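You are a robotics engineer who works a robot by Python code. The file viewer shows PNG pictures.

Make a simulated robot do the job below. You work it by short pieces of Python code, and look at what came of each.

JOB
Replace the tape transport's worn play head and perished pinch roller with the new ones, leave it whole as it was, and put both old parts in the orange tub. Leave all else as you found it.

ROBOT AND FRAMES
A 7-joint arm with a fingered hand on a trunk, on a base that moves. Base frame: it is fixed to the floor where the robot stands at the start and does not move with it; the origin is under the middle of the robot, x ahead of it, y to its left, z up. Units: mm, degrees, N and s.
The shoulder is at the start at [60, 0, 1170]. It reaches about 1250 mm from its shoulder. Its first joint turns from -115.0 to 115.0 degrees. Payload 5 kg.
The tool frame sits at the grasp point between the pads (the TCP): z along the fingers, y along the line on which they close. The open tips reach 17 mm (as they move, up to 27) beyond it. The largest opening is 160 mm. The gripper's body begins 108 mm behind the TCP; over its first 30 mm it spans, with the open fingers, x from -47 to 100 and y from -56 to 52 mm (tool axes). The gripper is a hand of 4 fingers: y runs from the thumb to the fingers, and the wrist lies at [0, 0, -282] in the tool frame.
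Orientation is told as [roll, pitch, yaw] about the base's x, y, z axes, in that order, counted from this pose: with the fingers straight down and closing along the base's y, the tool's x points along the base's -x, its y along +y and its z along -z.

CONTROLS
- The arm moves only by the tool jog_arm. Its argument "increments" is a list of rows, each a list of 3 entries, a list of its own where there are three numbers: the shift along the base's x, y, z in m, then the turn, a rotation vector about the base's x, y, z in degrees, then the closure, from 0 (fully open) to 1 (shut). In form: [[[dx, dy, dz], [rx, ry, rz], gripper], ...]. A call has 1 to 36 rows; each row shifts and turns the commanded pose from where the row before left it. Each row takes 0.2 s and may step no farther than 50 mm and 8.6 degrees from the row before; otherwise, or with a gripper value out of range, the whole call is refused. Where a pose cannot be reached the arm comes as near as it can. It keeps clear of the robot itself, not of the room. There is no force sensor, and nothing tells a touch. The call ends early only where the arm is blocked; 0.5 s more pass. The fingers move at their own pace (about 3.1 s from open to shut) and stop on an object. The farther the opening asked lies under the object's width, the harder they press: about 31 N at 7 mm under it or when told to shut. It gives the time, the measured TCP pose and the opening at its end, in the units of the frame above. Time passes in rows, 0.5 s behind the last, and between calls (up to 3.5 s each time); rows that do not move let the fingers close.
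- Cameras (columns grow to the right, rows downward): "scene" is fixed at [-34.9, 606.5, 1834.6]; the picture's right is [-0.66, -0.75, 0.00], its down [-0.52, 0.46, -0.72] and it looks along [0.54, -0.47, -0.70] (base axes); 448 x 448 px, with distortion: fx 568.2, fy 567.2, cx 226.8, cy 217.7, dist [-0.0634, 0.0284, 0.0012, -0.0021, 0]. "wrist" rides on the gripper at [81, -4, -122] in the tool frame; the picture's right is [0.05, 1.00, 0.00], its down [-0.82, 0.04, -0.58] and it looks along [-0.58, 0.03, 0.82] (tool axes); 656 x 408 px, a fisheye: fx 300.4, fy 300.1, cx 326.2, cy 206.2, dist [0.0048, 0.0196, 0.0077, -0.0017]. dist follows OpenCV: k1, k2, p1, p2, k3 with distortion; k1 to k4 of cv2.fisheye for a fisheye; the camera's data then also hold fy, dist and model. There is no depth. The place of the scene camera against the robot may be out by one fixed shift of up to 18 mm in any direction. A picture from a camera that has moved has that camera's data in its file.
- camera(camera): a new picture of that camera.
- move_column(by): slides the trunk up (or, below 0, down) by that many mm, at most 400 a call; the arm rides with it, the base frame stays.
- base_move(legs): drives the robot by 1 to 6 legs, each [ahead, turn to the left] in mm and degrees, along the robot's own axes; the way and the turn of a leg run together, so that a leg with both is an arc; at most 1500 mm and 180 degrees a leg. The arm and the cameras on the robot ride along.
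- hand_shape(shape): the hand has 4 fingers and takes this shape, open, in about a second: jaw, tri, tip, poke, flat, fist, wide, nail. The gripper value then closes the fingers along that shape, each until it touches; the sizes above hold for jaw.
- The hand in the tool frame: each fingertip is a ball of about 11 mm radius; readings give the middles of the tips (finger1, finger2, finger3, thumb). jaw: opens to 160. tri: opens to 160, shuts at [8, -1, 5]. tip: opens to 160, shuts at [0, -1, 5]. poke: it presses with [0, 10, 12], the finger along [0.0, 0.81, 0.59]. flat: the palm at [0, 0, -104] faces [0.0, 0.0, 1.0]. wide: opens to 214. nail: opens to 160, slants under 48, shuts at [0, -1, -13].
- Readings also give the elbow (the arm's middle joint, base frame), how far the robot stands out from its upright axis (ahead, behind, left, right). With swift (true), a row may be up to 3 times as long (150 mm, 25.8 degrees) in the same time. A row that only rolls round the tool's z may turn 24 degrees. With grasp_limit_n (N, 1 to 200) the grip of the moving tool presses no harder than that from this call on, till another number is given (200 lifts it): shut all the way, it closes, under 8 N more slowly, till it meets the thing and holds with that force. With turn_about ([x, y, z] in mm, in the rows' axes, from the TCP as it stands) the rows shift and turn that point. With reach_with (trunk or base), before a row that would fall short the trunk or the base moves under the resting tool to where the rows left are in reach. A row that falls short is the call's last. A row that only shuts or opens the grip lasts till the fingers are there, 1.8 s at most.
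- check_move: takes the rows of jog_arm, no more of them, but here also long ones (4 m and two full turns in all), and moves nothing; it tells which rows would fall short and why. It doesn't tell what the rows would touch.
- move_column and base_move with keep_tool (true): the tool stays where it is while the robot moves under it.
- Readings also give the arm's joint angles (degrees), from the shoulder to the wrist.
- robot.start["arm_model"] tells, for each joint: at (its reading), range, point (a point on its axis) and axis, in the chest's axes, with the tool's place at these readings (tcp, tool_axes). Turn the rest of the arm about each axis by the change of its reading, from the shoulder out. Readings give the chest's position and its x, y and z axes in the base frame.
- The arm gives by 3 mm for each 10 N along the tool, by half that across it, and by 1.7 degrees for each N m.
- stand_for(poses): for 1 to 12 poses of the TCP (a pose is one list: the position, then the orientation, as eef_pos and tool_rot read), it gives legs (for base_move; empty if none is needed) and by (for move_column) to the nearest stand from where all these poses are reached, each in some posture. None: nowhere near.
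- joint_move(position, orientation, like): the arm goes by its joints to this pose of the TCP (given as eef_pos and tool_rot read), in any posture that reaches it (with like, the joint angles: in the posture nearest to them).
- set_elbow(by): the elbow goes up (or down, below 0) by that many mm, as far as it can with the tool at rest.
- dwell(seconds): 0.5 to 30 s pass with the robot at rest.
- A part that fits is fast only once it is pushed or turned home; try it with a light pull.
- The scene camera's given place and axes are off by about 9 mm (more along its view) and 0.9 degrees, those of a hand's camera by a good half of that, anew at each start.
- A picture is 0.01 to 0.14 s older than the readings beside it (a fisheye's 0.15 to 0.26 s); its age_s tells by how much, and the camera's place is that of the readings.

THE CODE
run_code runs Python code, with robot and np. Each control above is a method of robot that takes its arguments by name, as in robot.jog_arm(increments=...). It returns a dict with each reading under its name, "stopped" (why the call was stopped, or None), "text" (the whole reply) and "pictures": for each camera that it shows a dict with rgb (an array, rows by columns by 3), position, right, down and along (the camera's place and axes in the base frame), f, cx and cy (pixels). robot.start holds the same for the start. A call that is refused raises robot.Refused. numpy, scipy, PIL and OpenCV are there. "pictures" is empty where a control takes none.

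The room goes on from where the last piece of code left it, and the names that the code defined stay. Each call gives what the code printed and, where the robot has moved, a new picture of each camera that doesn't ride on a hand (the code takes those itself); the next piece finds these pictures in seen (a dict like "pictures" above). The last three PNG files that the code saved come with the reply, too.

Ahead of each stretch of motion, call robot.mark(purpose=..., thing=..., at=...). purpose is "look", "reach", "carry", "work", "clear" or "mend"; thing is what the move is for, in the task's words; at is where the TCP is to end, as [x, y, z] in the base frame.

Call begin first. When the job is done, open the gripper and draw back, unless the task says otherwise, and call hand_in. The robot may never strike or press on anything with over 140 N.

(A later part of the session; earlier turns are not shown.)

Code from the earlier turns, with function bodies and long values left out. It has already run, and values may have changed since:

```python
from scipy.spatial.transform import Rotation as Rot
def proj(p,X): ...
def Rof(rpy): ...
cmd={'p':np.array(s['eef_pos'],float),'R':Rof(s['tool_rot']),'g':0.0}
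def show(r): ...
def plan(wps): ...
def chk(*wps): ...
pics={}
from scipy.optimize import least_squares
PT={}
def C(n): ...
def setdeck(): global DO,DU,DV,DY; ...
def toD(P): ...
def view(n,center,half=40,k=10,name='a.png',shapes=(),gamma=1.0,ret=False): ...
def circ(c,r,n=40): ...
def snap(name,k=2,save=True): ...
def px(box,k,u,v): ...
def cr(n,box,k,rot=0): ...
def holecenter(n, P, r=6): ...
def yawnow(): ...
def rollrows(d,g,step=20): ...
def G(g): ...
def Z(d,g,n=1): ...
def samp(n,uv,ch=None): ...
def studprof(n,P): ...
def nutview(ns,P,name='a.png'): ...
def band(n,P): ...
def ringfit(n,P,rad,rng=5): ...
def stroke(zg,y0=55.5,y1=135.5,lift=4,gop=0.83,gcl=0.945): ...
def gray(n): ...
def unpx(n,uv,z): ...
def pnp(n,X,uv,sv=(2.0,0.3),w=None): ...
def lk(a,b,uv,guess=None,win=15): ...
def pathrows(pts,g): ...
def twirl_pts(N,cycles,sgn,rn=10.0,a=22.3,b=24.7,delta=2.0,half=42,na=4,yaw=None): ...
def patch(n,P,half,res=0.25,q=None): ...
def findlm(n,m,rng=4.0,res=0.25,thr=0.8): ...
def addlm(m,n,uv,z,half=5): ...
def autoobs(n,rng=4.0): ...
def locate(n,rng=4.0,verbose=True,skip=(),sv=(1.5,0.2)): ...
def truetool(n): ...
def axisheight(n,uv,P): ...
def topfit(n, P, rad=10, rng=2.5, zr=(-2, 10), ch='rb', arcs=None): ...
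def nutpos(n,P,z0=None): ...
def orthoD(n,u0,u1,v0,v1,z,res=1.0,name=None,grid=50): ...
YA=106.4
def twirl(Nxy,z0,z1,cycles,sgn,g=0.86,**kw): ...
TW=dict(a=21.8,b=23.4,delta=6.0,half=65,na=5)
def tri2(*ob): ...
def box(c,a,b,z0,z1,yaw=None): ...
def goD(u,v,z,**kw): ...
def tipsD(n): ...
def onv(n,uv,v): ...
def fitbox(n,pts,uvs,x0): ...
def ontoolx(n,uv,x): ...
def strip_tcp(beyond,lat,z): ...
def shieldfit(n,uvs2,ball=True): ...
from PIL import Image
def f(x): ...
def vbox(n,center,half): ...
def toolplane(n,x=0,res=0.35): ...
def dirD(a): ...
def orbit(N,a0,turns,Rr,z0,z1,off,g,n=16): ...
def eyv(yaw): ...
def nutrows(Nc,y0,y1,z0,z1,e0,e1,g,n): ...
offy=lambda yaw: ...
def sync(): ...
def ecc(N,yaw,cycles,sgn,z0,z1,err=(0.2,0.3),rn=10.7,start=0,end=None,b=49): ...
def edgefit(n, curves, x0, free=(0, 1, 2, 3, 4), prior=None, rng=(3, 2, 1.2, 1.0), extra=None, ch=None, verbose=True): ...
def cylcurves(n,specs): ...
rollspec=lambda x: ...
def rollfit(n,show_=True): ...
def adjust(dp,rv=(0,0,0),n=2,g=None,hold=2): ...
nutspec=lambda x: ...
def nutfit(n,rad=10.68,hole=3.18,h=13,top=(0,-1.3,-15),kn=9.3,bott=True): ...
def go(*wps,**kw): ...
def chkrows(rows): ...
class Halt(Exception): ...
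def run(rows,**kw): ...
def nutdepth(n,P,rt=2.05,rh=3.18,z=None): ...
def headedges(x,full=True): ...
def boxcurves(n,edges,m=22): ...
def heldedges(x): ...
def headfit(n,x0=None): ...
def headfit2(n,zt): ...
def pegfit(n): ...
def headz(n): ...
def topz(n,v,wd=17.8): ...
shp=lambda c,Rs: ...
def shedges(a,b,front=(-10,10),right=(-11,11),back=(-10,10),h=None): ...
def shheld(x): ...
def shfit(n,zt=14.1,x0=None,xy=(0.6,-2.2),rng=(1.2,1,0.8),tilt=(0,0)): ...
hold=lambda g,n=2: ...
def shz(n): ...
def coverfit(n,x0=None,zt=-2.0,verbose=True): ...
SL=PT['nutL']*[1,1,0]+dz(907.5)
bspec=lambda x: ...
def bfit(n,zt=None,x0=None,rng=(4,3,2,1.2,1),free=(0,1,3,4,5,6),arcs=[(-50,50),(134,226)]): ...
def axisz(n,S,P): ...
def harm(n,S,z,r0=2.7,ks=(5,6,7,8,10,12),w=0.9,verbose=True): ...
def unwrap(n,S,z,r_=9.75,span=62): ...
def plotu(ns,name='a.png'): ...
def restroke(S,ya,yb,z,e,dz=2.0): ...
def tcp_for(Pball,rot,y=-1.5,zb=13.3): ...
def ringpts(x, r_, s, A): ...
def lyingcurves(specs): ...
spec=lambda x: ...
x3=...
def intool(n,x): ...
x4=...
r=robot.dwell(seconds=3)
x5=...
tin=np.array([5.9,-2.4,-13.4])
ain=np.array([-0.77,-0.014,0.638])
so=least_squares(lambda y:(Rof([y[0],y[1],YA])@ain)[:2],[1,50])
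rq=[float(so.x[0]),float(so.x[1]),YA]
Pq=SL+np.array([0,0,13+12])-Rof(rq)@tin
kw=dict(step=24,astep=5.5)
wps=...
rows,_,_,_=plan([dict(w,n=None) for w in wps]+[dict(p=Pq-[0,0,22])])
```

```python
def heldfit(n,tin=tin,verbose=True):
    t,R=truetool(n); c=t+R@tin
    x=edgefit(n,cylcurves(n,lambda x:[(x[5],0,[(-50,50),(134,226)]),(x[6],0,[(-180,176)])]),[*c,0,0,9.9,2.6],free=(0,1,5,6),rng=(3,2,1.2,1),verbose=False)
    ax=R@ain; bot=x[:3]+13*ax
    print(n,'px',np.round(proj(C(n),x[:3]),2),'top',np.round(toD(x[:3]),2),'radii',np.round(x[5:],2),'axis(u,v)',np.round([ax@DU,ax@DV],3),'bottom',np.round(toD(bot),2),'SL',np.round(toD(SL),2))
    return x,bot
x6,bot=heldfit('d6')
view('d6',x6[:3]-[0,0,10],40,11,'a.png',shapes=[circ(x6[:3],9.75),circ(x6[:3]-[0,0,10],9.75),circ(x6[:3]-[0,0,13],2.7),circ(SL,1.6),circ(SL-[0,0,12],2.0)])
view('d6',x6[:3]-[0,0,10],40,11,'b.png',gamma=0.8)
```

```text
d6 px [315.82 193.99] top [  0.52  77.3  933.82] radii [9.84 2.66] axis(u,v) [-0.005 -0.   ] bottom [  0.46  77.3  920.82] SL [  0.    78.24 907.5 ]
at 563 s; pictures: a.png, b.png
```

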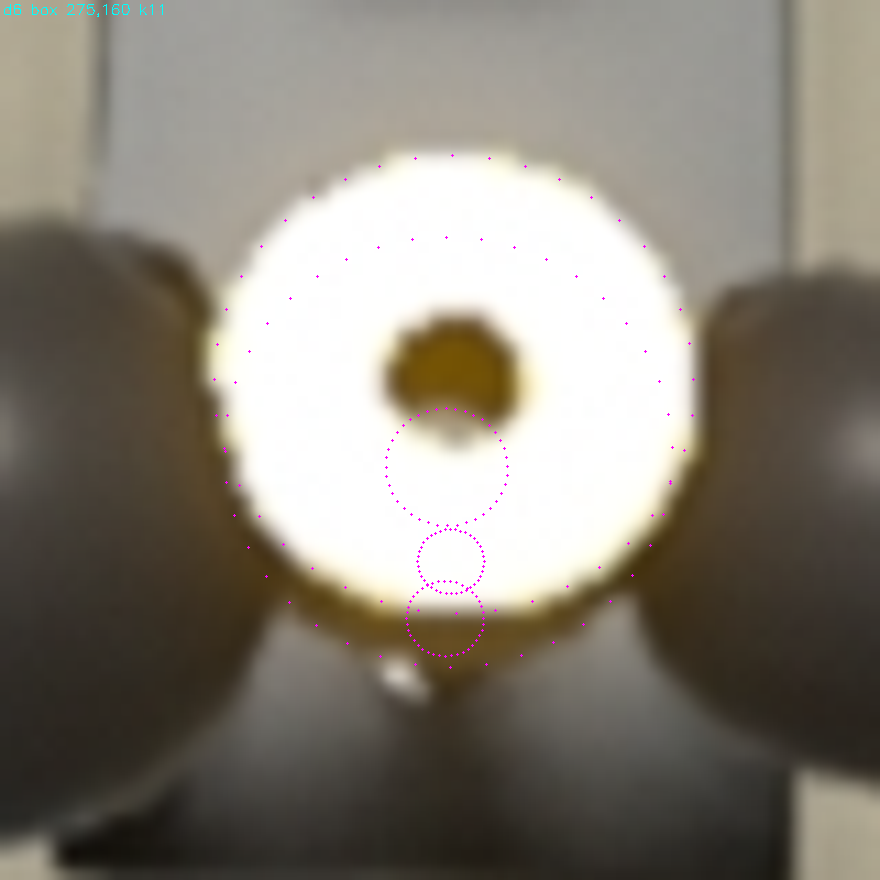

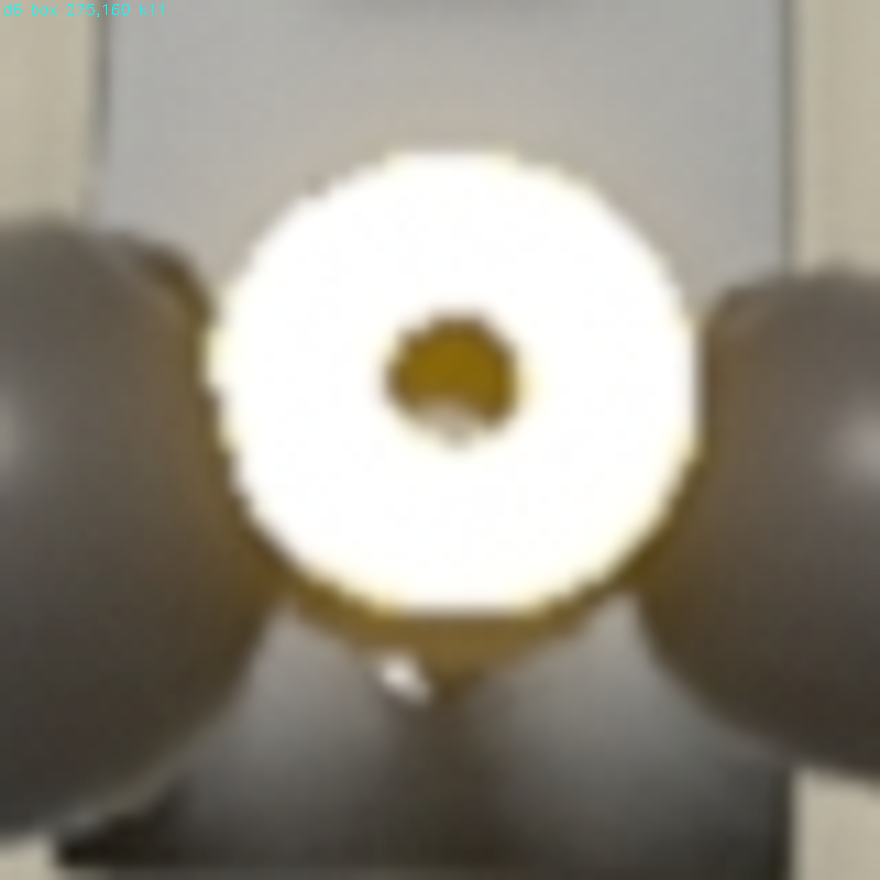

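```python
dp=-0.46*DU+1.05*DV+np.array([0,0,-11.3])
robot.mark(purpose='carry',thing='second brass cover nut',at=[float(x) for x in cmd['p']+dp-[0,0,10]])
go(dict(p=cmd['p']+dp,n=3)); run(hold(0.96,1))
snap('d7',save=False); locate('d7'); x7,bot=heldfit('d7')
Image.fromarray(np.hstack([view('d7',x7[:3]-[0,0,5],30,11,ret=True,shapes=[circ(x7[:3],9.75),circ(x7[:3]-[0,0,10],9.75),circ(x7[:3]-[0,0,13],2.7),circ(SL,1.6)]),view('d7',x7[:3]-[0,0,5],30,11,ret=True)])).save('a.png')
```

```text
t 564.3 pos [528.8, 190.4, 908.6] rot [1.4, 50.4, 106.4] gap 11.4 stop None | cmd [526.6 191.1 908.1] [  1.3  50.3 106.4] 0.96
   tips [[29.7, 102.1, 0.8], [0.7, 15.8, -11.9], [-30.2, 101.4, 0.6], [-1.0, -21.1, -14.5]] q [-14.3, 64.0, 40.5, 120.2, -73.8, 85.2, -81.7]
t 564.5 pos [528.7, 190.5, 908.8] rot [1.4, 50.4, 106.4] gap 11.4 stop None | cmd [526.6 191.1 908.2] [  1.3  50.3 106.4] 0.96
   tips [[29.7, 102.1, 0.8], [0.7, 15.8, -11.9], [-30.2, 101.4, 0.6], [-1.0, -21.1, -14.5]] q [-14.3, 64.0, 40.6, 120.2, -73.8, 85.2, -81.7]
d7 tool [528.39 191.47 908.92] [  1.48  50.44 106.41] err [1.78 0.41 0.68]
d7 10 marks rms 0.19 true tcp [527.97 190.88 909.32] [  1.65  50.5  106.55] true-cmd [ 1.35 -0.18  1.08]
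d7 px [315.82 193.93] top [  0.87  77.36 922.35] radii [9.88 2.64] axis(u,v) [-0.004 -0.003] bottom [  0.81  77.33 909.35] SL [  0.    78.24 907.5 ]
at 565 s; pictures: scene, a.png
```

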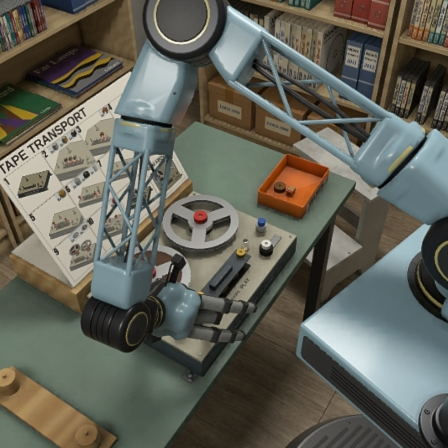

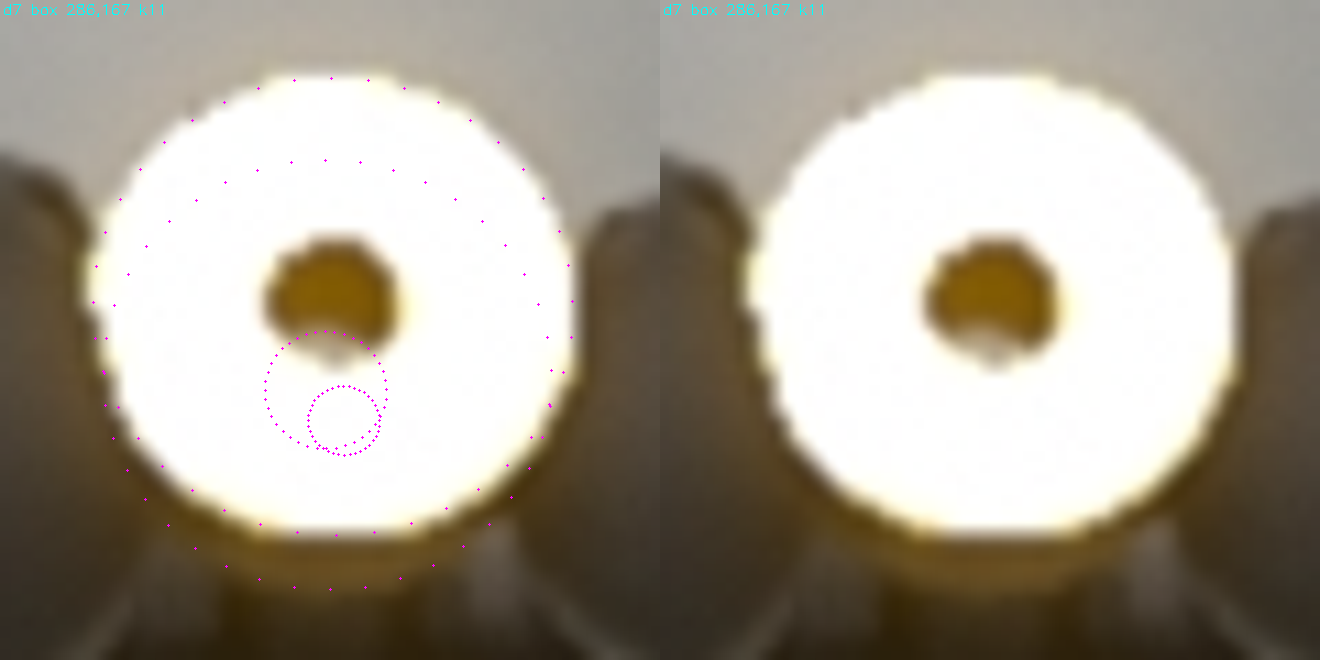

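```python
adjust(-1.0*DU+0.9*DV+np.array([0,0,-0.6]),n=1,hold=2)
snap('d8',save=False); locate('d8'); x8,bot=heldfit('d8')
```

```text
t 565.2 pos [526.0, 191.7, 906.0] rot [1.4, 50.4, 106.4] gap 11.4 stop None | cmd [525.4 191.6 907.6] [  1.3  50.3 106.4] 0.96
   tips [[29.7, 102.1, 0.8], [0.7, 15.8, -11.9], [-30.2, 101.4, 0.6], [-1.0, -21.1, -14.5]] q [-14.5, 64.1, 40.5, 120.2, -73.7, 85.1, -81.4]
d8 tool [526.58 192.06 906.94] [  1.33  50.35 106.32] err [ 1.18  0.41 -0.7 ]
d8 10 marks rms 0.20 true tcp [525.6  191.8  908.19] [  1.6   50.43 106.55] true-cmd [0.2  0.16 0.54]
d8 px [315.82 194.01] top [ -1.16  78.94 921.22] radii [9.85 2.67] axis(u,v) [-0.004 -0.001] bottom [ -1.21  78.93 908.22] SL [  0.    78.24 907.5 ]
at 565 s; pictures: scene
```

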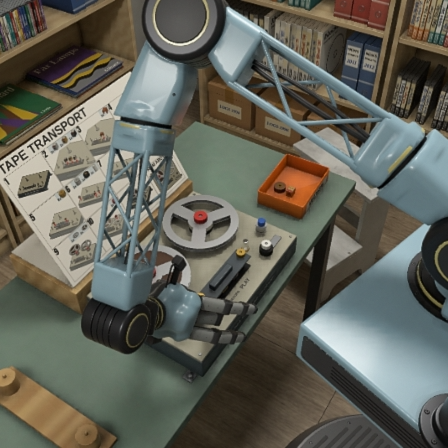

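```python
adjust(0.8*DU-0.45*DV+np.array([0,0,-0.2]),n=1,hold=2)
snap('d9',save=False); locate('d9'); x9,bot=heldfit('d9')
```

```text
t 565.9 pos [527.0, 191.3, 907.0] rot [1.4, 50.4, 106.4] gap 11.4 stop None | cmd [526.3 191.4 907.4] [  1.3  50.3 106.4] 0.96
   tips [[29.7, 102.1, 0.8], [0.7, 15.8, -11.9], [-30.2, 101.4, 0.6], [-1.0, -21.1, -14.5]] q [-14.5, 64.1, 40.5, 120.0, -73.8, 85.1, -81.6]
d9 tool [528.13 191.63 906.9 ] [  1.49  50.42 106.37] err [ 1.83  0.19 -0.54]
d9 10 marks rms 0.21 true tcp [527.4  191.92 907.95] [  1.65  50.48 106.52] true-cmd [1.11 0.49 0.51]
d9 px [315.82 194.02] top [  0.62  78.56 920.98] radii [9.85 2.68] axis(u,v) [-0.004 -0.002] bottom [  0.56  78.53 907.98] SL [  0.    78.24 907.5 ]
at 566 s; pictures: scene
```

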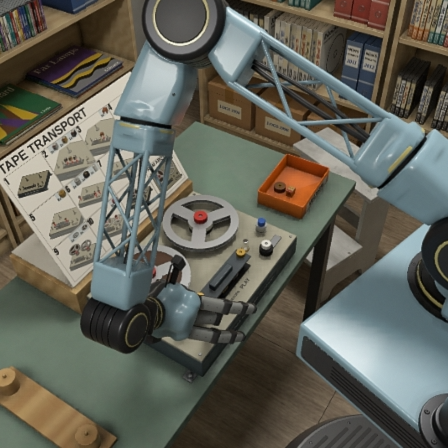

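```python
adjust(-0.25*DU+np.array([0,0,-3.0]),n=2,hold=2)
snap('d10',save=False); locate('d10'); x10,bot=heldfit('d10')
Image.fromarray(np.hstack([view('d10',x10[:3]-[0,0,5],30,11,ret=True,shapes=[circ(x10[:3],9.75),circ(x10[:3]-[0,0,10],9.75),circ(x10[:3]-[0,0,13],2.7),circ(SL,1.6)]),view('d10',x10[:3]-[0,0,5],30,11,ret=True)])).save('a.png')
```

```text
t 566.8 pos [527.0, 191.7, 903.9] rot [1.4, 50.4, 106.4] gap 11.4 stop None | cmd [526.1 191.4 904.4] [  1.3  50.3 106.4] 0.96
   tips [[29.7, 102.1, 0.8], [0.7, 15.8, -11.9], [-30.2, 101.4, 0.6], [-1.0, -21.1, -14.5]] q [-14.6, 64.4, 40.3, 120.0, -73.9, 85.0, -81.4]
d10 tool [526.84 191.88 904.55] [  1.51  50.35 106.37] err [0.78 0.51 0.11]
d10 10 marks rms 0.21 true tcp [527.11 191.83 905.2 ] [  1.65  50.42 106.57] true-cmd [1.06 0.47 0.75]
d10 px [315.84 193.99] top [  0.3   78.53 918.23] radii [9.87 2.67] axis(u,v) [-0.004 -0.001] bottom [  0.24  78.52 905.23] SL [  0.    78.24 907.5 ]
at 567 s; pictures: scene, a.png
```

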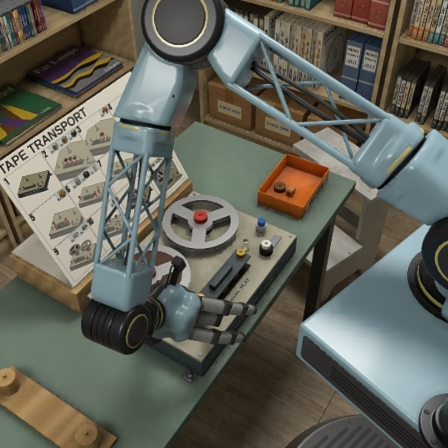

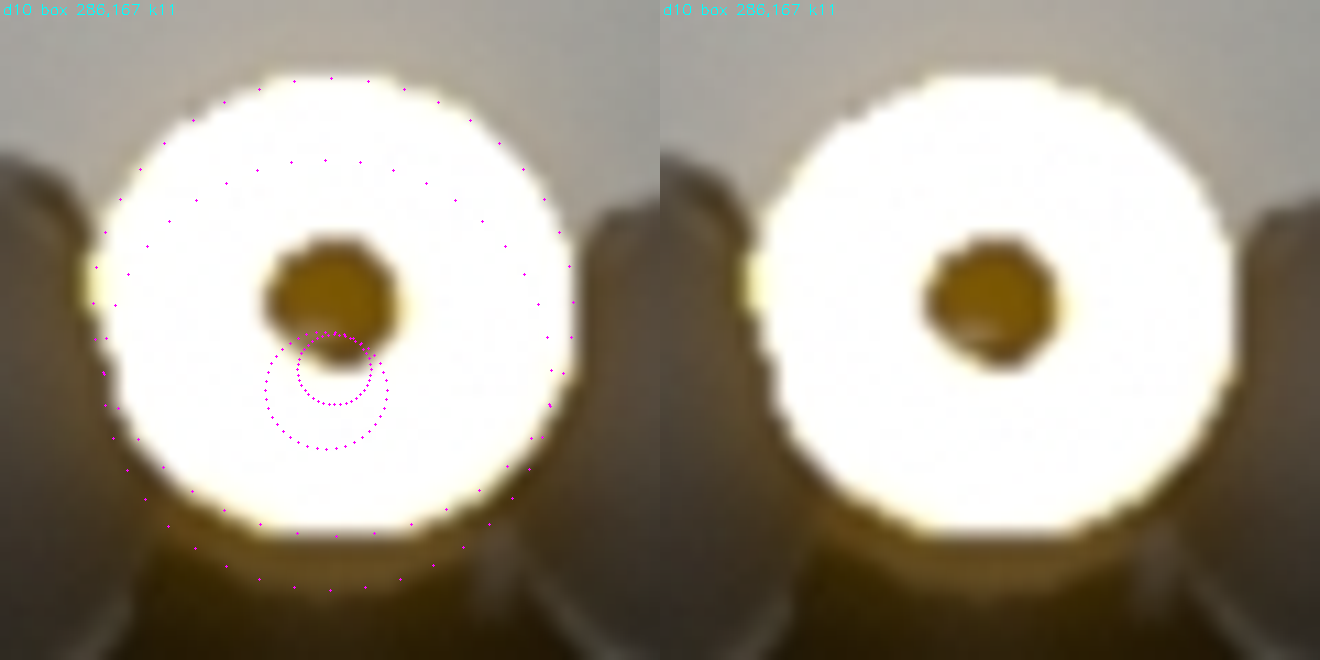

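```python
adjust(-0.1*DV+np.array([0,0,-6.5]),n=3,hold=2)
snap('d11',save=False); locate('d11'); x11,bot=heldfit('d11'); print(tipsD('d11'))
Image.fromarray(np.hstack([view('d11',x11[:3]-[0,0,5],30,11,ret=True,shapes=[circ(x11[:3],9.75),circ(x11[:3]-[0,0,10],9.75),circ(SL,1.6)]),view('d11',x11[:3]-[0,0,5],30,11,ret=True)])).save('a.png')
```

```text
t 568.3 pos [525.1, 192.2, 898.5] rot [1.3, 50.4, 106.2] gap 11.7 stop None | cmd [526.1 191.3 897.9] [  1.3  50.3 106.4] 0.96
   tips [[30.4, 96.4, 3.7], [0.1, 15.3, -12.2], [-30.0, 96.9, 4.2], [-1.0, -21.1, -14.5]] q [-14.9, 64.9, 39.9, 119.7, -74.2, 84.7, -81.0]
d11 tool [527.31 191.42 899.18] [  1.36  50.4  106.28] err [1.23 0.15 1.24]
d11 10 marks rms 0.20 true tcp [526.72 191.5  899.84] [  1.45  50.44 106.35] true-cmd [0.64 0.23 1.89]
d11 px [315.5 194.6] top [ -0.04  78.61 912.88] radii [9.99 2.58] axis(u,v) [-0.002 -0.002] bottom [ -0.07  78.59 899.88] SL [  0.    78.24 907.5 ]
[[-17.9, 82.8, 907.9], [18.5, 84.6, 908.0]]
at 568 s; pictures: scene, a.png
```

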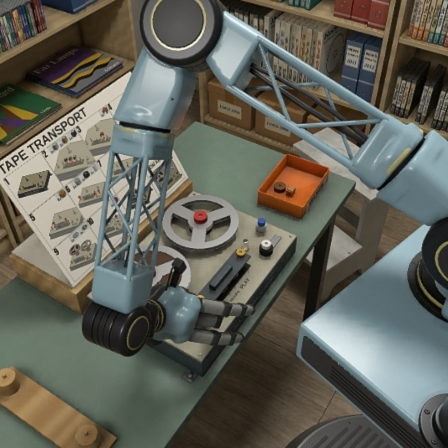

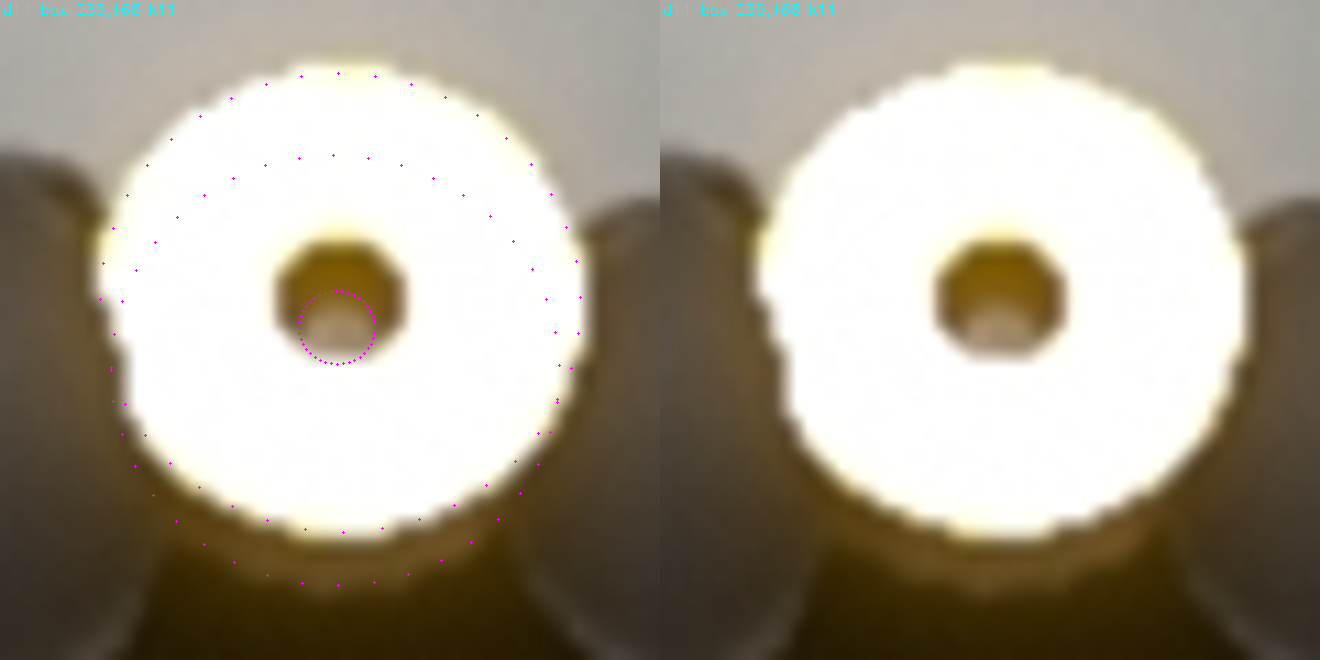

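```python
def orbit_rows(S,err,dyaw,dz,n,g):
    rows=[]; p=cmd['p'].copy(); v0=p+err-S
    for s_ in np.linspace(0,1,n+1)[1:]:
        q=S+Rot.from_rotvec([0,0,dyaw*s_],degrees=True).apply(v0)-err+[0,0,dz*min(1,2*s_)]
        rows.append([list((q-p)/1000),[0,0,dyaw/n],float(g)]); p=q
    return rows
rows=orbit_rows(SL,np.array([0.8,0.4,0]),-20,-0.9,5,0.96)
if chkrows(rows):
    robot.mark(purpose='work',thing='second brass cover nut',at=[float(x) for x in cmd['p']+np.sum([r[0] for r in rows],0)*1000])
    run(rows+hold(0.96,2))
    snap('d12'); locate('d12'); x12,bot=heldfit('d12'); print(tipsD('d12'))
    view('d12',x12[:3]-[0,0,5],40,10,'a.png',shapes=[circ(x12[:3],9.75),circ(SL,1.6)])
```

```text
every row is in reach
t 570.0 pos [523.1, 193.0, 898.2] rot [1.3, 50.6, 86.3] gap 11.7 stop None | cmd [524.3 192.  897. ] [ 1.3 50.3 86.4] 0.96
   tips [[30.3, 95.0, 3.8], [0.1, 15.3, -12.2], [-29.6, 95.2, 5.4], [-0.2, -21.3, -15.4]] q [-11.4, 66.7, 40.6, 111.8, -62.2, 85.9, -77.3]
d12 tool [525.22 194.13 899.25] [ 1.24 50.64 86.41] err [0.95 2.12 2.21]
d12 10 marks rms 0.11 true tcp [524.17 193.18 899.38] [ 1.32 50.67 86.48] true-cmd [-0.1   1.16  2.34]
d12 px [315.58 193.52] top [ -0.54  79.24 912.4 ] radii [9.97 2.7 ] axis(u,v) [-0.003 -0.005] bottom [ -0.58  79.18 899.4 ] SL [  0.    78.24 907.5 ]
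[[-15.7, 89.7, 907.4], [19.4, 79.1, 908.7]]
at 570 s; pictures: scene, d12.png, a.png
```

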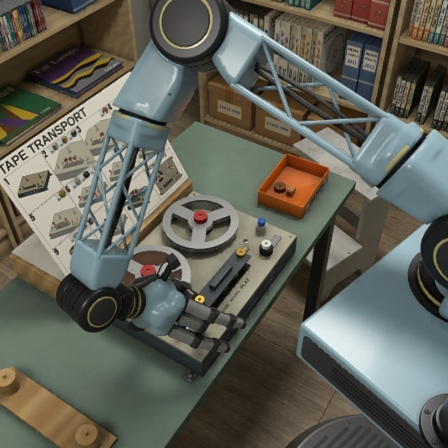

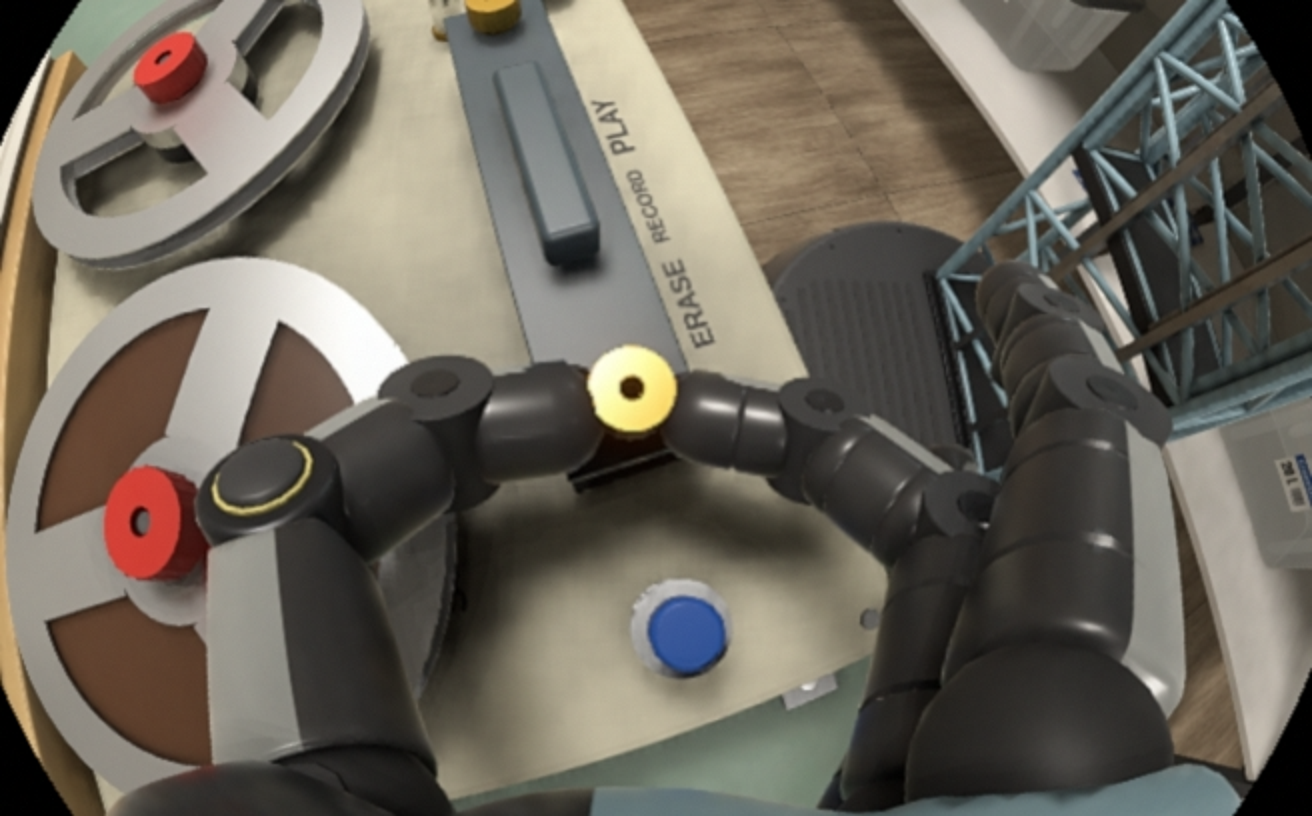

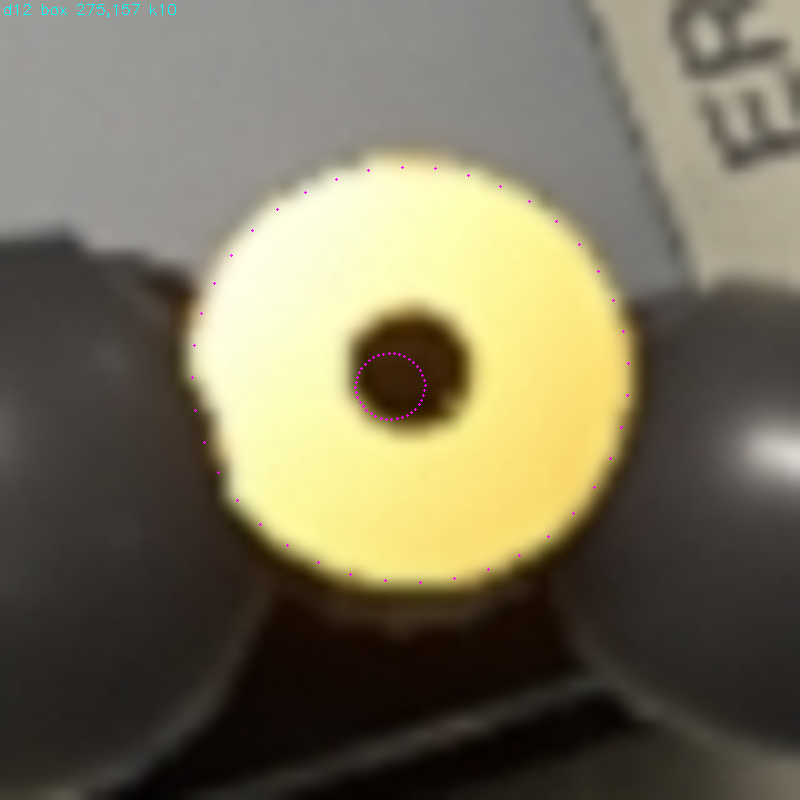

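```python
robot.mark(purpose='clear',thing='second brass cover nut',at=[float(x) for x in cmd['p']+[0,0,2]])
run(Z(1.0,0.96)+hold(0.82,4))
snap('d13',save=False); locate('d13'); x13,bot=heldfit('d13'); print(tipsD('d13'))
view('d13',x13[:3]-[0,0,5],45,9,'a.png',shapes=[circ(x13[:3],9.75),circ(x13[:3]-[0,0,10],9.75),circ(SL,1.6)],gamma=0.7)
```

```text
t 572.2 pos [523.9, 194.9, 898.5] rot [0.9, 50.6, 86.2] gap 32.2 stop None | cmd [524.3 192.  898. ] [ 1.3 50.3 86.4] 0.82
   tips [[29.9, 125.1, -14.3], [-0.5, 24.1, -12.0], [-30.0, 114.3, -6.1], [-0.1, -31.0, -13.9]] q [-11.5, 66.6, 40.7, 111.9, -62.1, 85.9, -77.1]
d13 tool [524.86 195.08 897.8 ] [ 0.89 50.61 86.16] err [ 0.6   3.06 -0.24]
d13 10 marks rms 0.10 true tcp [523.61 193.57 899.73] [ 1.06 50.71 86.34] true-cmd [-0.66  1.55  1.68]
d13 px [313.83 195.16] top [ -0.02  80.28 912.75] radii [10.66  1.77] axis(u,v) [-0.    -0.007] bottom [ -0.02  80.19 899.75] SL [  0.    78.24 907.5 ]
[[-24.4, 93.5, 907.2], [27.6, 75.1, 908.1]]
at 572 s; pictures: scene, a.png
```

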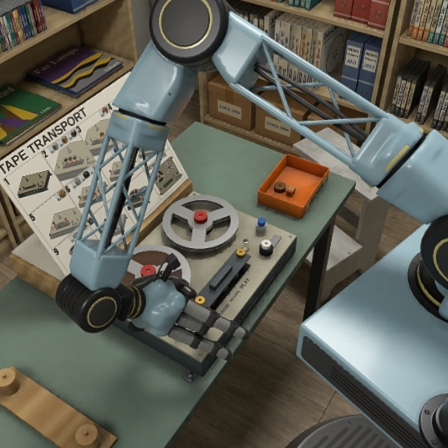

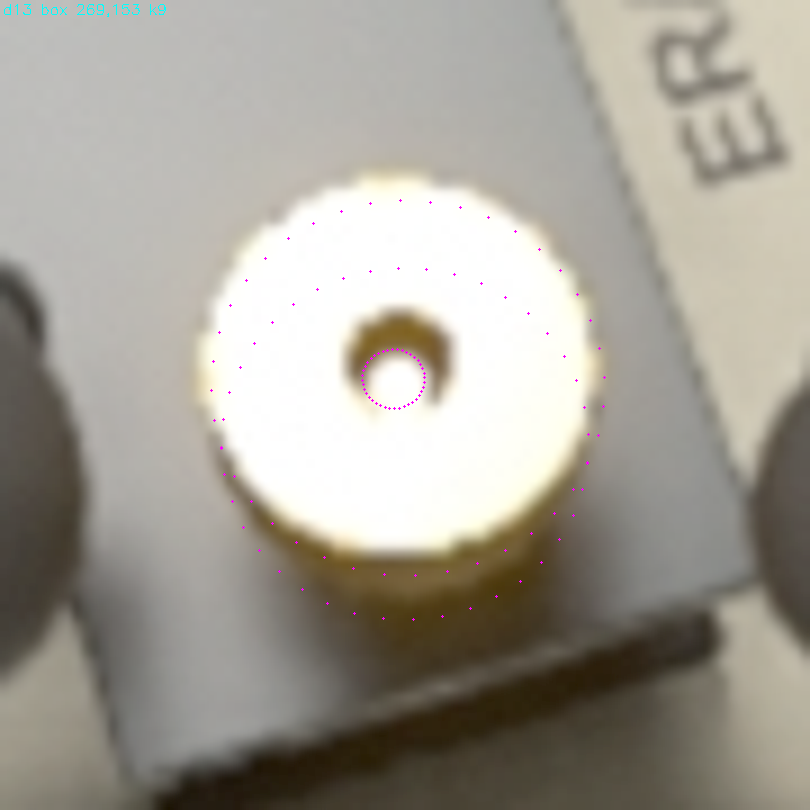

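```python
def pivot_rows(B1,rot1,n,g,hump=2.0,bt=np.array([0,-1.5,-13.3])):
    R0=cmd['R'].copy(); R1=Rof(rot1); B0=cmd['p']+R0@bt; rv=Rot.from_matrix(R1@R0.T).as_rotvec(degrees=True)
    rows=[]; p=cmd['p'].copy(); s0=0
    for t_ in np.linspace(0,1,n+1)[1:]:
        s_=0.5*t_+0.5*(3*t_**2-2*t_**3); R=Rot.from_rotvec(rv*s_,degrees=True).as_matrix()@R0
        q=B0+(B1-B0)*s_+[0,0,hump*np.sin(np.pi*t_)]-R@bt; rows.append([list((q-p)/1000),list(rv*(s_-s0)),float(g)]); p=q; s0=s_
    return rows
rows=pivot_rows(np.r_[SL[:2],908.5],[1.5,0,YA],10,0.82,hump=3)
if chkrows(rows):
    robot.mark(purpose='reach',thing='second brass cover nut',at=[float(x) for x in cmd['p']+np.sum([r[0] for r in rows],0)*1000])
    run(rows+hold(0.82,2))
    snap('d14'); locate('d14'); axisz('d14',SL,PT['nutL']); print(tipsD('d14'))
    for n in ['l2','l3','l4']: axisz(n,SL,PT['nutL'])
    view('d14',PT['nutL'],50,8,'a.png')
```

```text
every row is in reach
t 574.7 pos [526.8, 199.0, 894.2] rot [1.7, 0.3, 106.3] gap 30.1 stop None | cmd [526.3 196.7 895.2] [  1.5   0.  106.4] 0.82
   tips [[29.9, 125.1, -14.3], [-0.5, 24.1, -12.0], [-30.0, 114.3, -6.1], [0.6, -27.4, -13.6]] q [21.5, 59.4, 54.6, 134.0, -86.1, 45.0, -95.6]
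d14 tool [527.27 197.41 895.64] [  1.6    0.24 106.36] err [0.94 0.74 0.39]
d14 10 marks rms 0.11 true tcp [527.4  197.21 894.54] [  1.61   0.28 106.35] true-cmd [ 1.08  0.54 -0.71]
d14 topfit 912.2 axis z 912.13
[[-24.4, 79.0, 907.2], [27.1, 77.9, 907.4]]
l2 topfit 909.0 axis z 909.02
l3 topfit 909.75 axis z 909.76
l4 topfit 912.25 axis z 912.15
at 575 s; pictures: scene, d14.png, a.png
```

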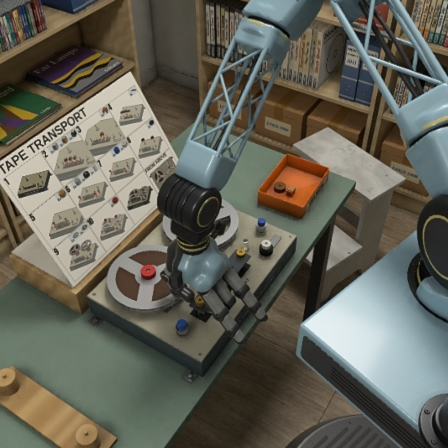

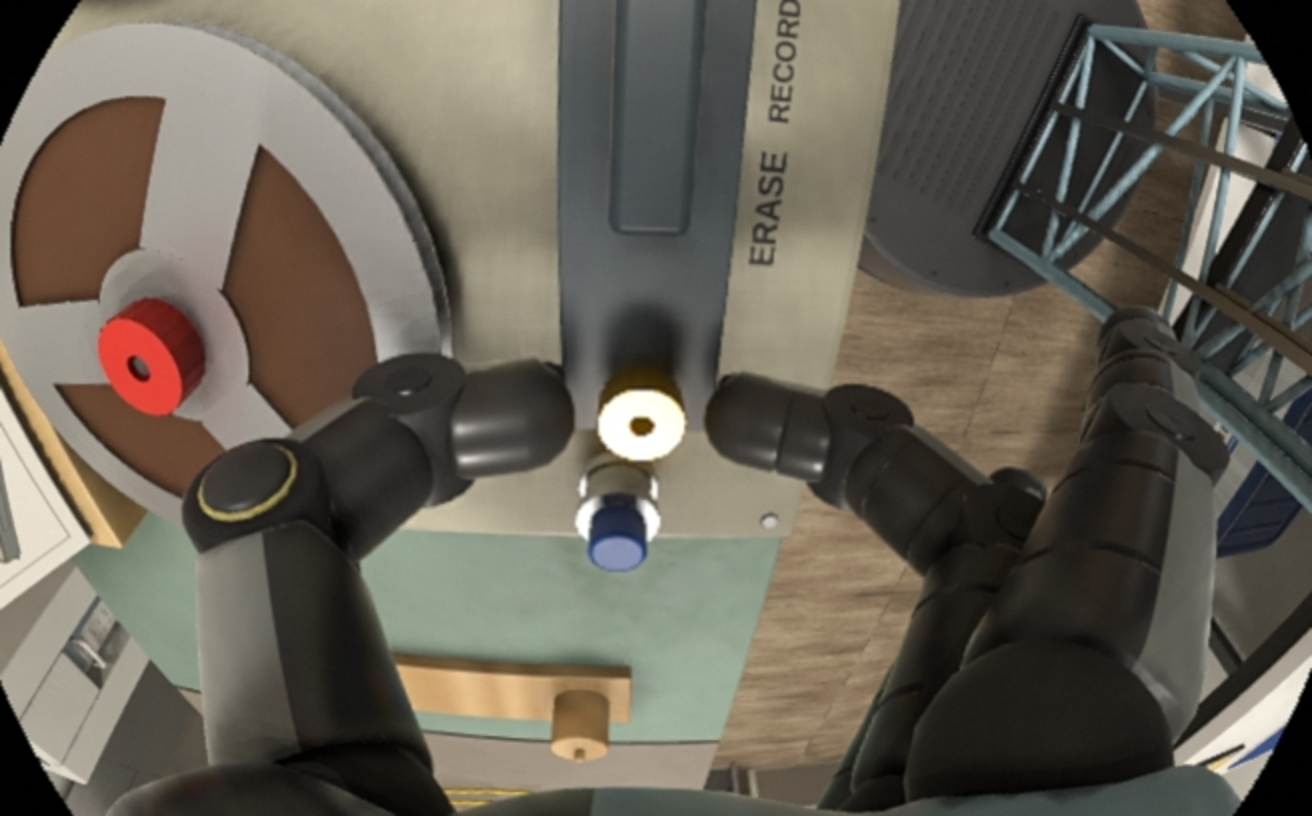

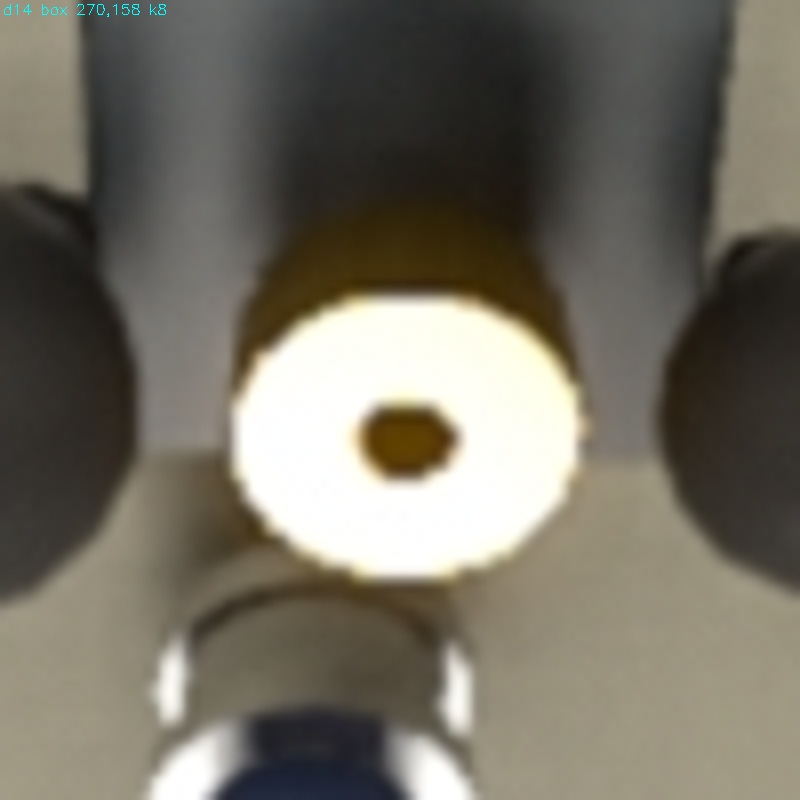

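```python
errL=np.array([0.8,0.5,0]); NL=SL-errL
robot.mark(purpose='work',thing='second brass cover nut',at=[float(NL[0]),float(NL[1]),894.7])
run(hold(0.86,2))
twirl(NL,895.1,894.7,3,-1,**TW)
snap('d15',save=False); locate('d15'); axisz('d15',SL,PT['nutL']); print(tipsD('d15'))
view('d15',PT['nutL'],50,8,'a.png')
```

```text
t 575.8 pos [525.3, 196.5, 893.7] rot [1.7, 0.3, 106.2] gap 22.5 stop None | cmd [526.3 196.7 895.2] [  1.5   0.  106.4] 0.86
   tips [[29.7, 124.0, -13.4], [0.5, 22.1, -11.9], [-29.9, 124.3, -14.3], [-0.6, -24.4, -14.0]] q [21.5, 59.4, 54.6, 134.1, -86.1, 44.9, -95.5]
t 584.8 pos [527.0, 197.1, 893.7] rot [1.7, 0.3, 106.2] gap 21.2 stop None | cmd [527.3 196.7 894.7] [  1.5   0.  106.4] 0.86
   tips [[30.3, 124.9, -14.3], [0.5, 22.1, -11.9], [-30.8, 123.2, -15.3], [-0.1, -23.0, -14.3]] q [21.5, 59.5, 54.4, 133.9, -86.1, 44.9, -95.7]
d15 tool [526.39 195.6  893.79] [  1.72   0.21 106.15] err [-0.91 -1.08 -0.91]
d15 10 marks rms 0.10 true tcp [527.45 196.01 894.22] [  1.66   0.21 106.28] true-cmd [ 0.15 -0.68 -0.48]
d15 topfit 910.75 axis z 910.72
[[-22.7, 76.8, 906.8], [22.5, 77.4, 907.8]]
at 585 s; pictures: scene, a.png
```

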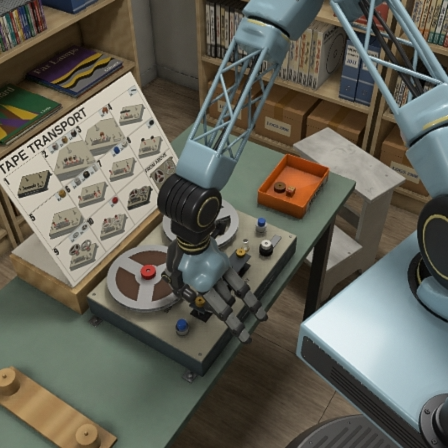

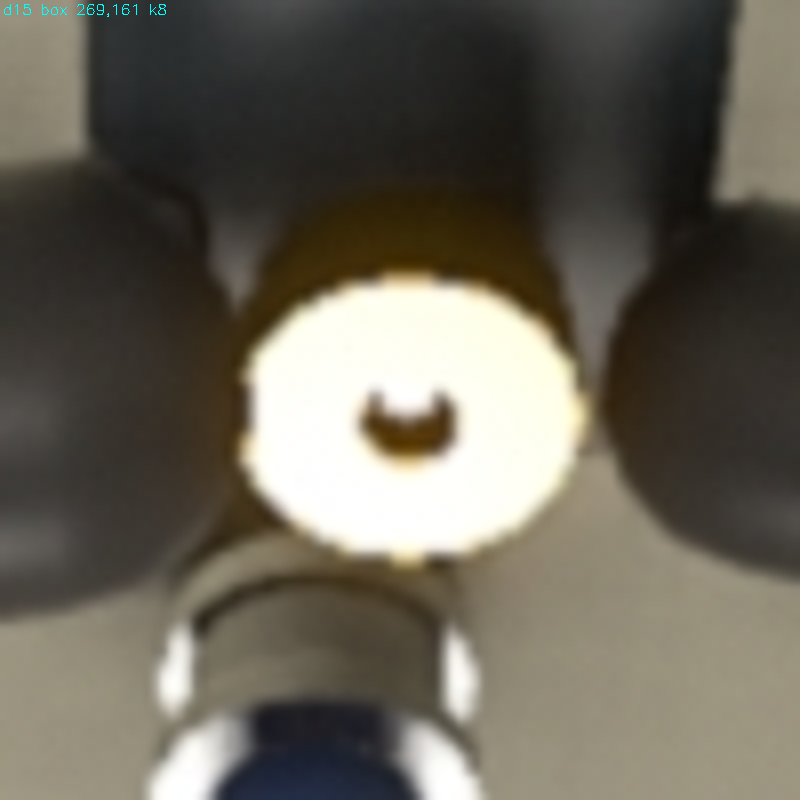

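```python
errL=np.array([0.5,0.0,0]); NL=SL-errL
robot.mark(purpose='work',thing='second brass cover nut',at=[float(NL[0]),float(NL[1]),894.3])
twirl(NL,894.7,894.3,3,-1,**TW)
snap('d16',save=False); locate('d16'); axisz('d16',SL,PT['nutL']); print(tipsD('d16'))
axisz('l1',SL,PT['nutL'])
Image.fromarray(np.hstack([view(n,PT['nutL'],22,10,ret=True,gamma=1.5) for n in ['l2','d15','d16']])).save('a.png')
```

```text
t 593.5 pos [527.0, 195.3, 894.4] rot [1.6, 0.3, 106.2] gap 21.1 stop None | cmd [527.6 197.2 894.3] [  1.5   0.  106.4] 0.86
   tips [[30.3, 124.9, -14.3], [-0.1, 22.4, -12.1], [-30.8, 123.2, -15.3], [-0.2, -22.9, -13.8]] q [21.3, 58.9, 54.1, 134.0, -85.7, 44.4, -96.0]
d16 tool [527.97 194.29 895.26] [  1.61   0.22 106.28] err [ 0.38 -2.9   0.96]
d16 10 marks rms 0.10 true tcp [528.43 195.02 893.99] [  1.67   0.15 106.27] true-cmd [ 0.83 -2.17 -0.31]
d16 topfit 909.6 axis z 909.54
[[-22.3, 76.2, 906.7], [23.0, 76.3, 907.1]]
l1 topfit 909.15 axis z 908.81
at 594 s; pictures: scene, a.png
```

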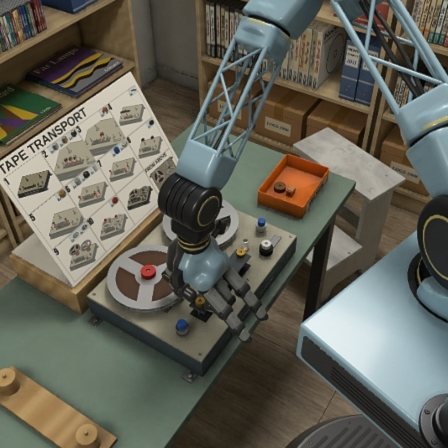

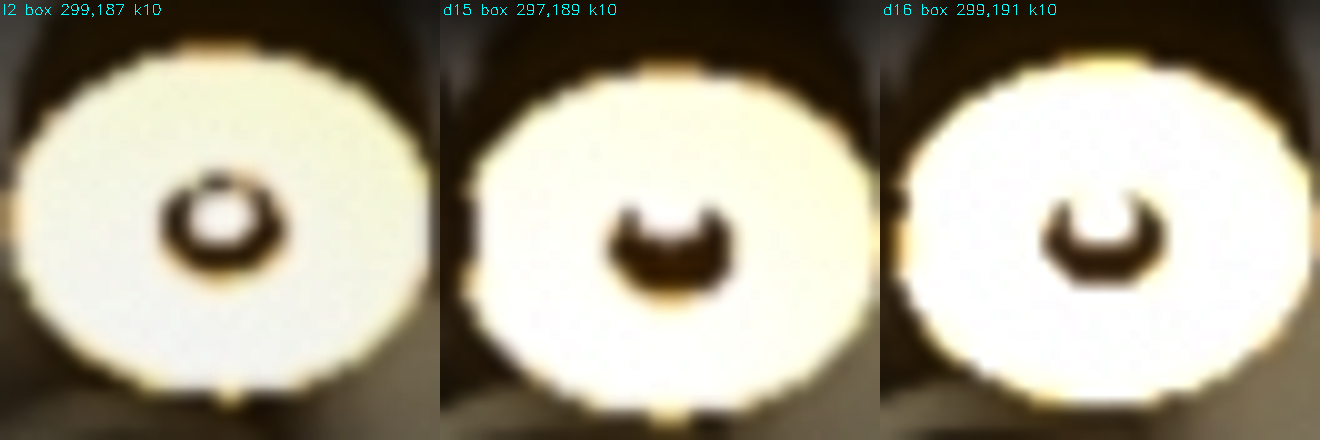

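```python
errL=np.array([0.5,-0.7,0]); NL=SL-errL
robot.mark(purpose='work',thing='second brass cover nut',at=[float(NL[0]),float(NL[1]),894.1])
twirl(NL,894.3,894.1,2,-1,**TW)
snap('d17',save=False); locate('d17'); axisz('d17',SL,PT['nutL']); print(tipsD('d17'))
Image.fromarray(np.hstack([view(n,PT['nutL'],30,8,ret=True,gamma=1.0) for n in ['l2','d16','d17']])).save('a.png')
```

```text
t 599.5 pos [527.3, 196.7, 892.4] rot [1.6, 0.3, 106.2] gap 22.0 stop None | cmd [527.6 197.9 894.1] [  1.5   0.  106.4] 0.86
   tips [[30.3, 124.9, -14.3], [-0.1, 22.4, -12.1], [-30.8, 123.2, -15.3], [-0.2, -22.9, -13.8]] q [20.8, 58.9, 53.8, 133.8, -85.7, 44.2, -95.7]
d17 tool [527.85 197.49 894.48] [  1.66   0.28 106.16] err [ 0.25 -0.4   0.38]
d17 10 marks rms 0.09 true tcp [527.57 197.12 894.08] [  1.66   0.22 106.31] true-cmd [-0.02 -0.77 -0.02]
d17 topfit 908.9 axis z 908.92
[[-22.6, 78.5, 906.8], [22.8, 78.6, 907.2]]
at 599 s; pictures: scene, a.png
```

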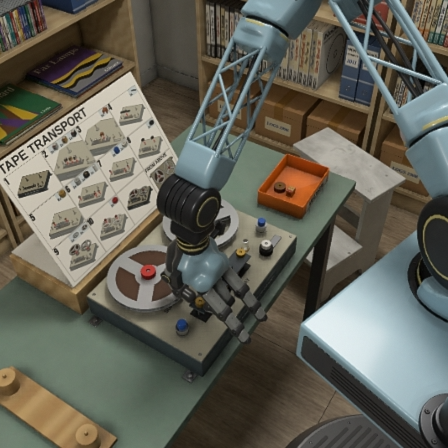

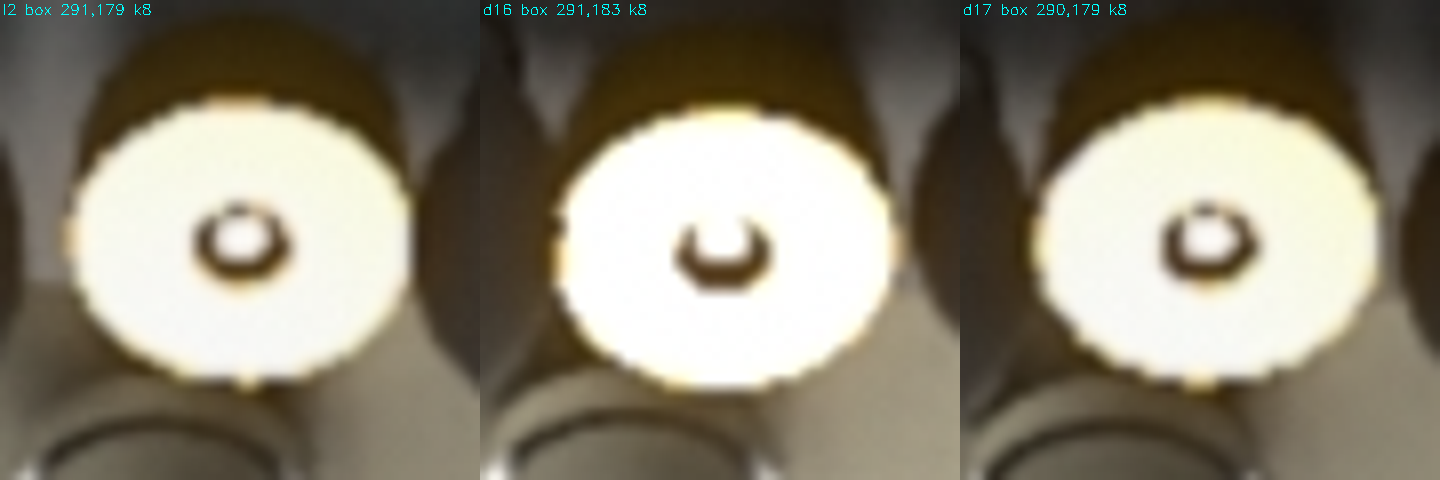

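```python
eL=np.array([0.3,-0.4]); zL=893.5
rows=nutrows(SL,106.4,143,894.3,zL,eL,eL,0.855,5)+hold(0.96,4)
if chkrows(rows):
    robot.mark(purpose='work',thing='second brass cover nut',at=[float(SL[0]),float(SL[1]),zL])
    run(rows,grasp_limit_n=25)
    snap('d18',save=False); locate('d18'); print(tipsD('d18'))
    run(nutrows(SL,143,98,zL,zL,eL,eL,0.96,6)+hold(0.96,2))
    snap('d19',save=False); locate('d19'); axisz('d19',SL,PT['nutL']); print(tipsD('d19'))
    plotu([('l2',SL,909),('d17',SL,908.9),('d18',SL,908.9),('d19',SL,908.9),('l1',SL,908.9)])
    Image.fromarray(np.hstack([view(n,PT['nutL'],36,9,ret=True,gamma=0.6) for n in ['d18','d19']])).save('b.png')
```

```text
every row is in reach
t 602.7 pos [526.2, 196.0, 893.3] rot [1.8, 0.1, 143.0] gap 13.2 stop None | cmd [527.  196.5 893.5] [  1.5   0.  143. ] 0.96
   tips [[29.4, 99.6, 3.0], [0.6, 15.7, -11.6], [-30.0, 98.7, 2.5], [0.1, -19.3, -15.3]] q [20.8, 59.5, 54.4, 134.1, -87.1, 45.8, -131.1]
d18 tool [527.3  195.53 894.39] [  1.7    0.21 143.09] err [ 0.29 -1.02  0.89]
d18 too few marks ['blueL']
[[-13.2, 67.2, 906.5], [14.6, 88.7, 909.1]]
t 604.5 pos [526.1, 197.6, 892.2] rot [1.9, 0.3, 98.1] gap 13.0 stop None | cmd [526.5 197.4 893.5] [ 1.5  0.  98. ] 0.96
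   tips [[29.4, 94.9, 3.6], [0.6, 15.7, -11.6], [-29.9, 95.2, 3.3], [0.1, -19.3, -15.3]] q [20.6, 58.5, 53.1, 133.9, -85.5, 43.2, -88.0]
d19 tool [526.87 196.38 893.66] [ 1.83  0.32 98.27] err [ 0.36 -1.02  0.16]
d19 10 marks rms 0.14 true tcp [526.84 197.01 893.25] [ 1.79  0.19 98.34] true-cmd [ 0.33 -0.4  -0.25]
d19 topfit 908.8 axis z 908.80
[[-16.5, 80.0, 905.3], [18.3, 75.6, 907.9]]
at 605 s; pictures: scene, a.png, b.png
```

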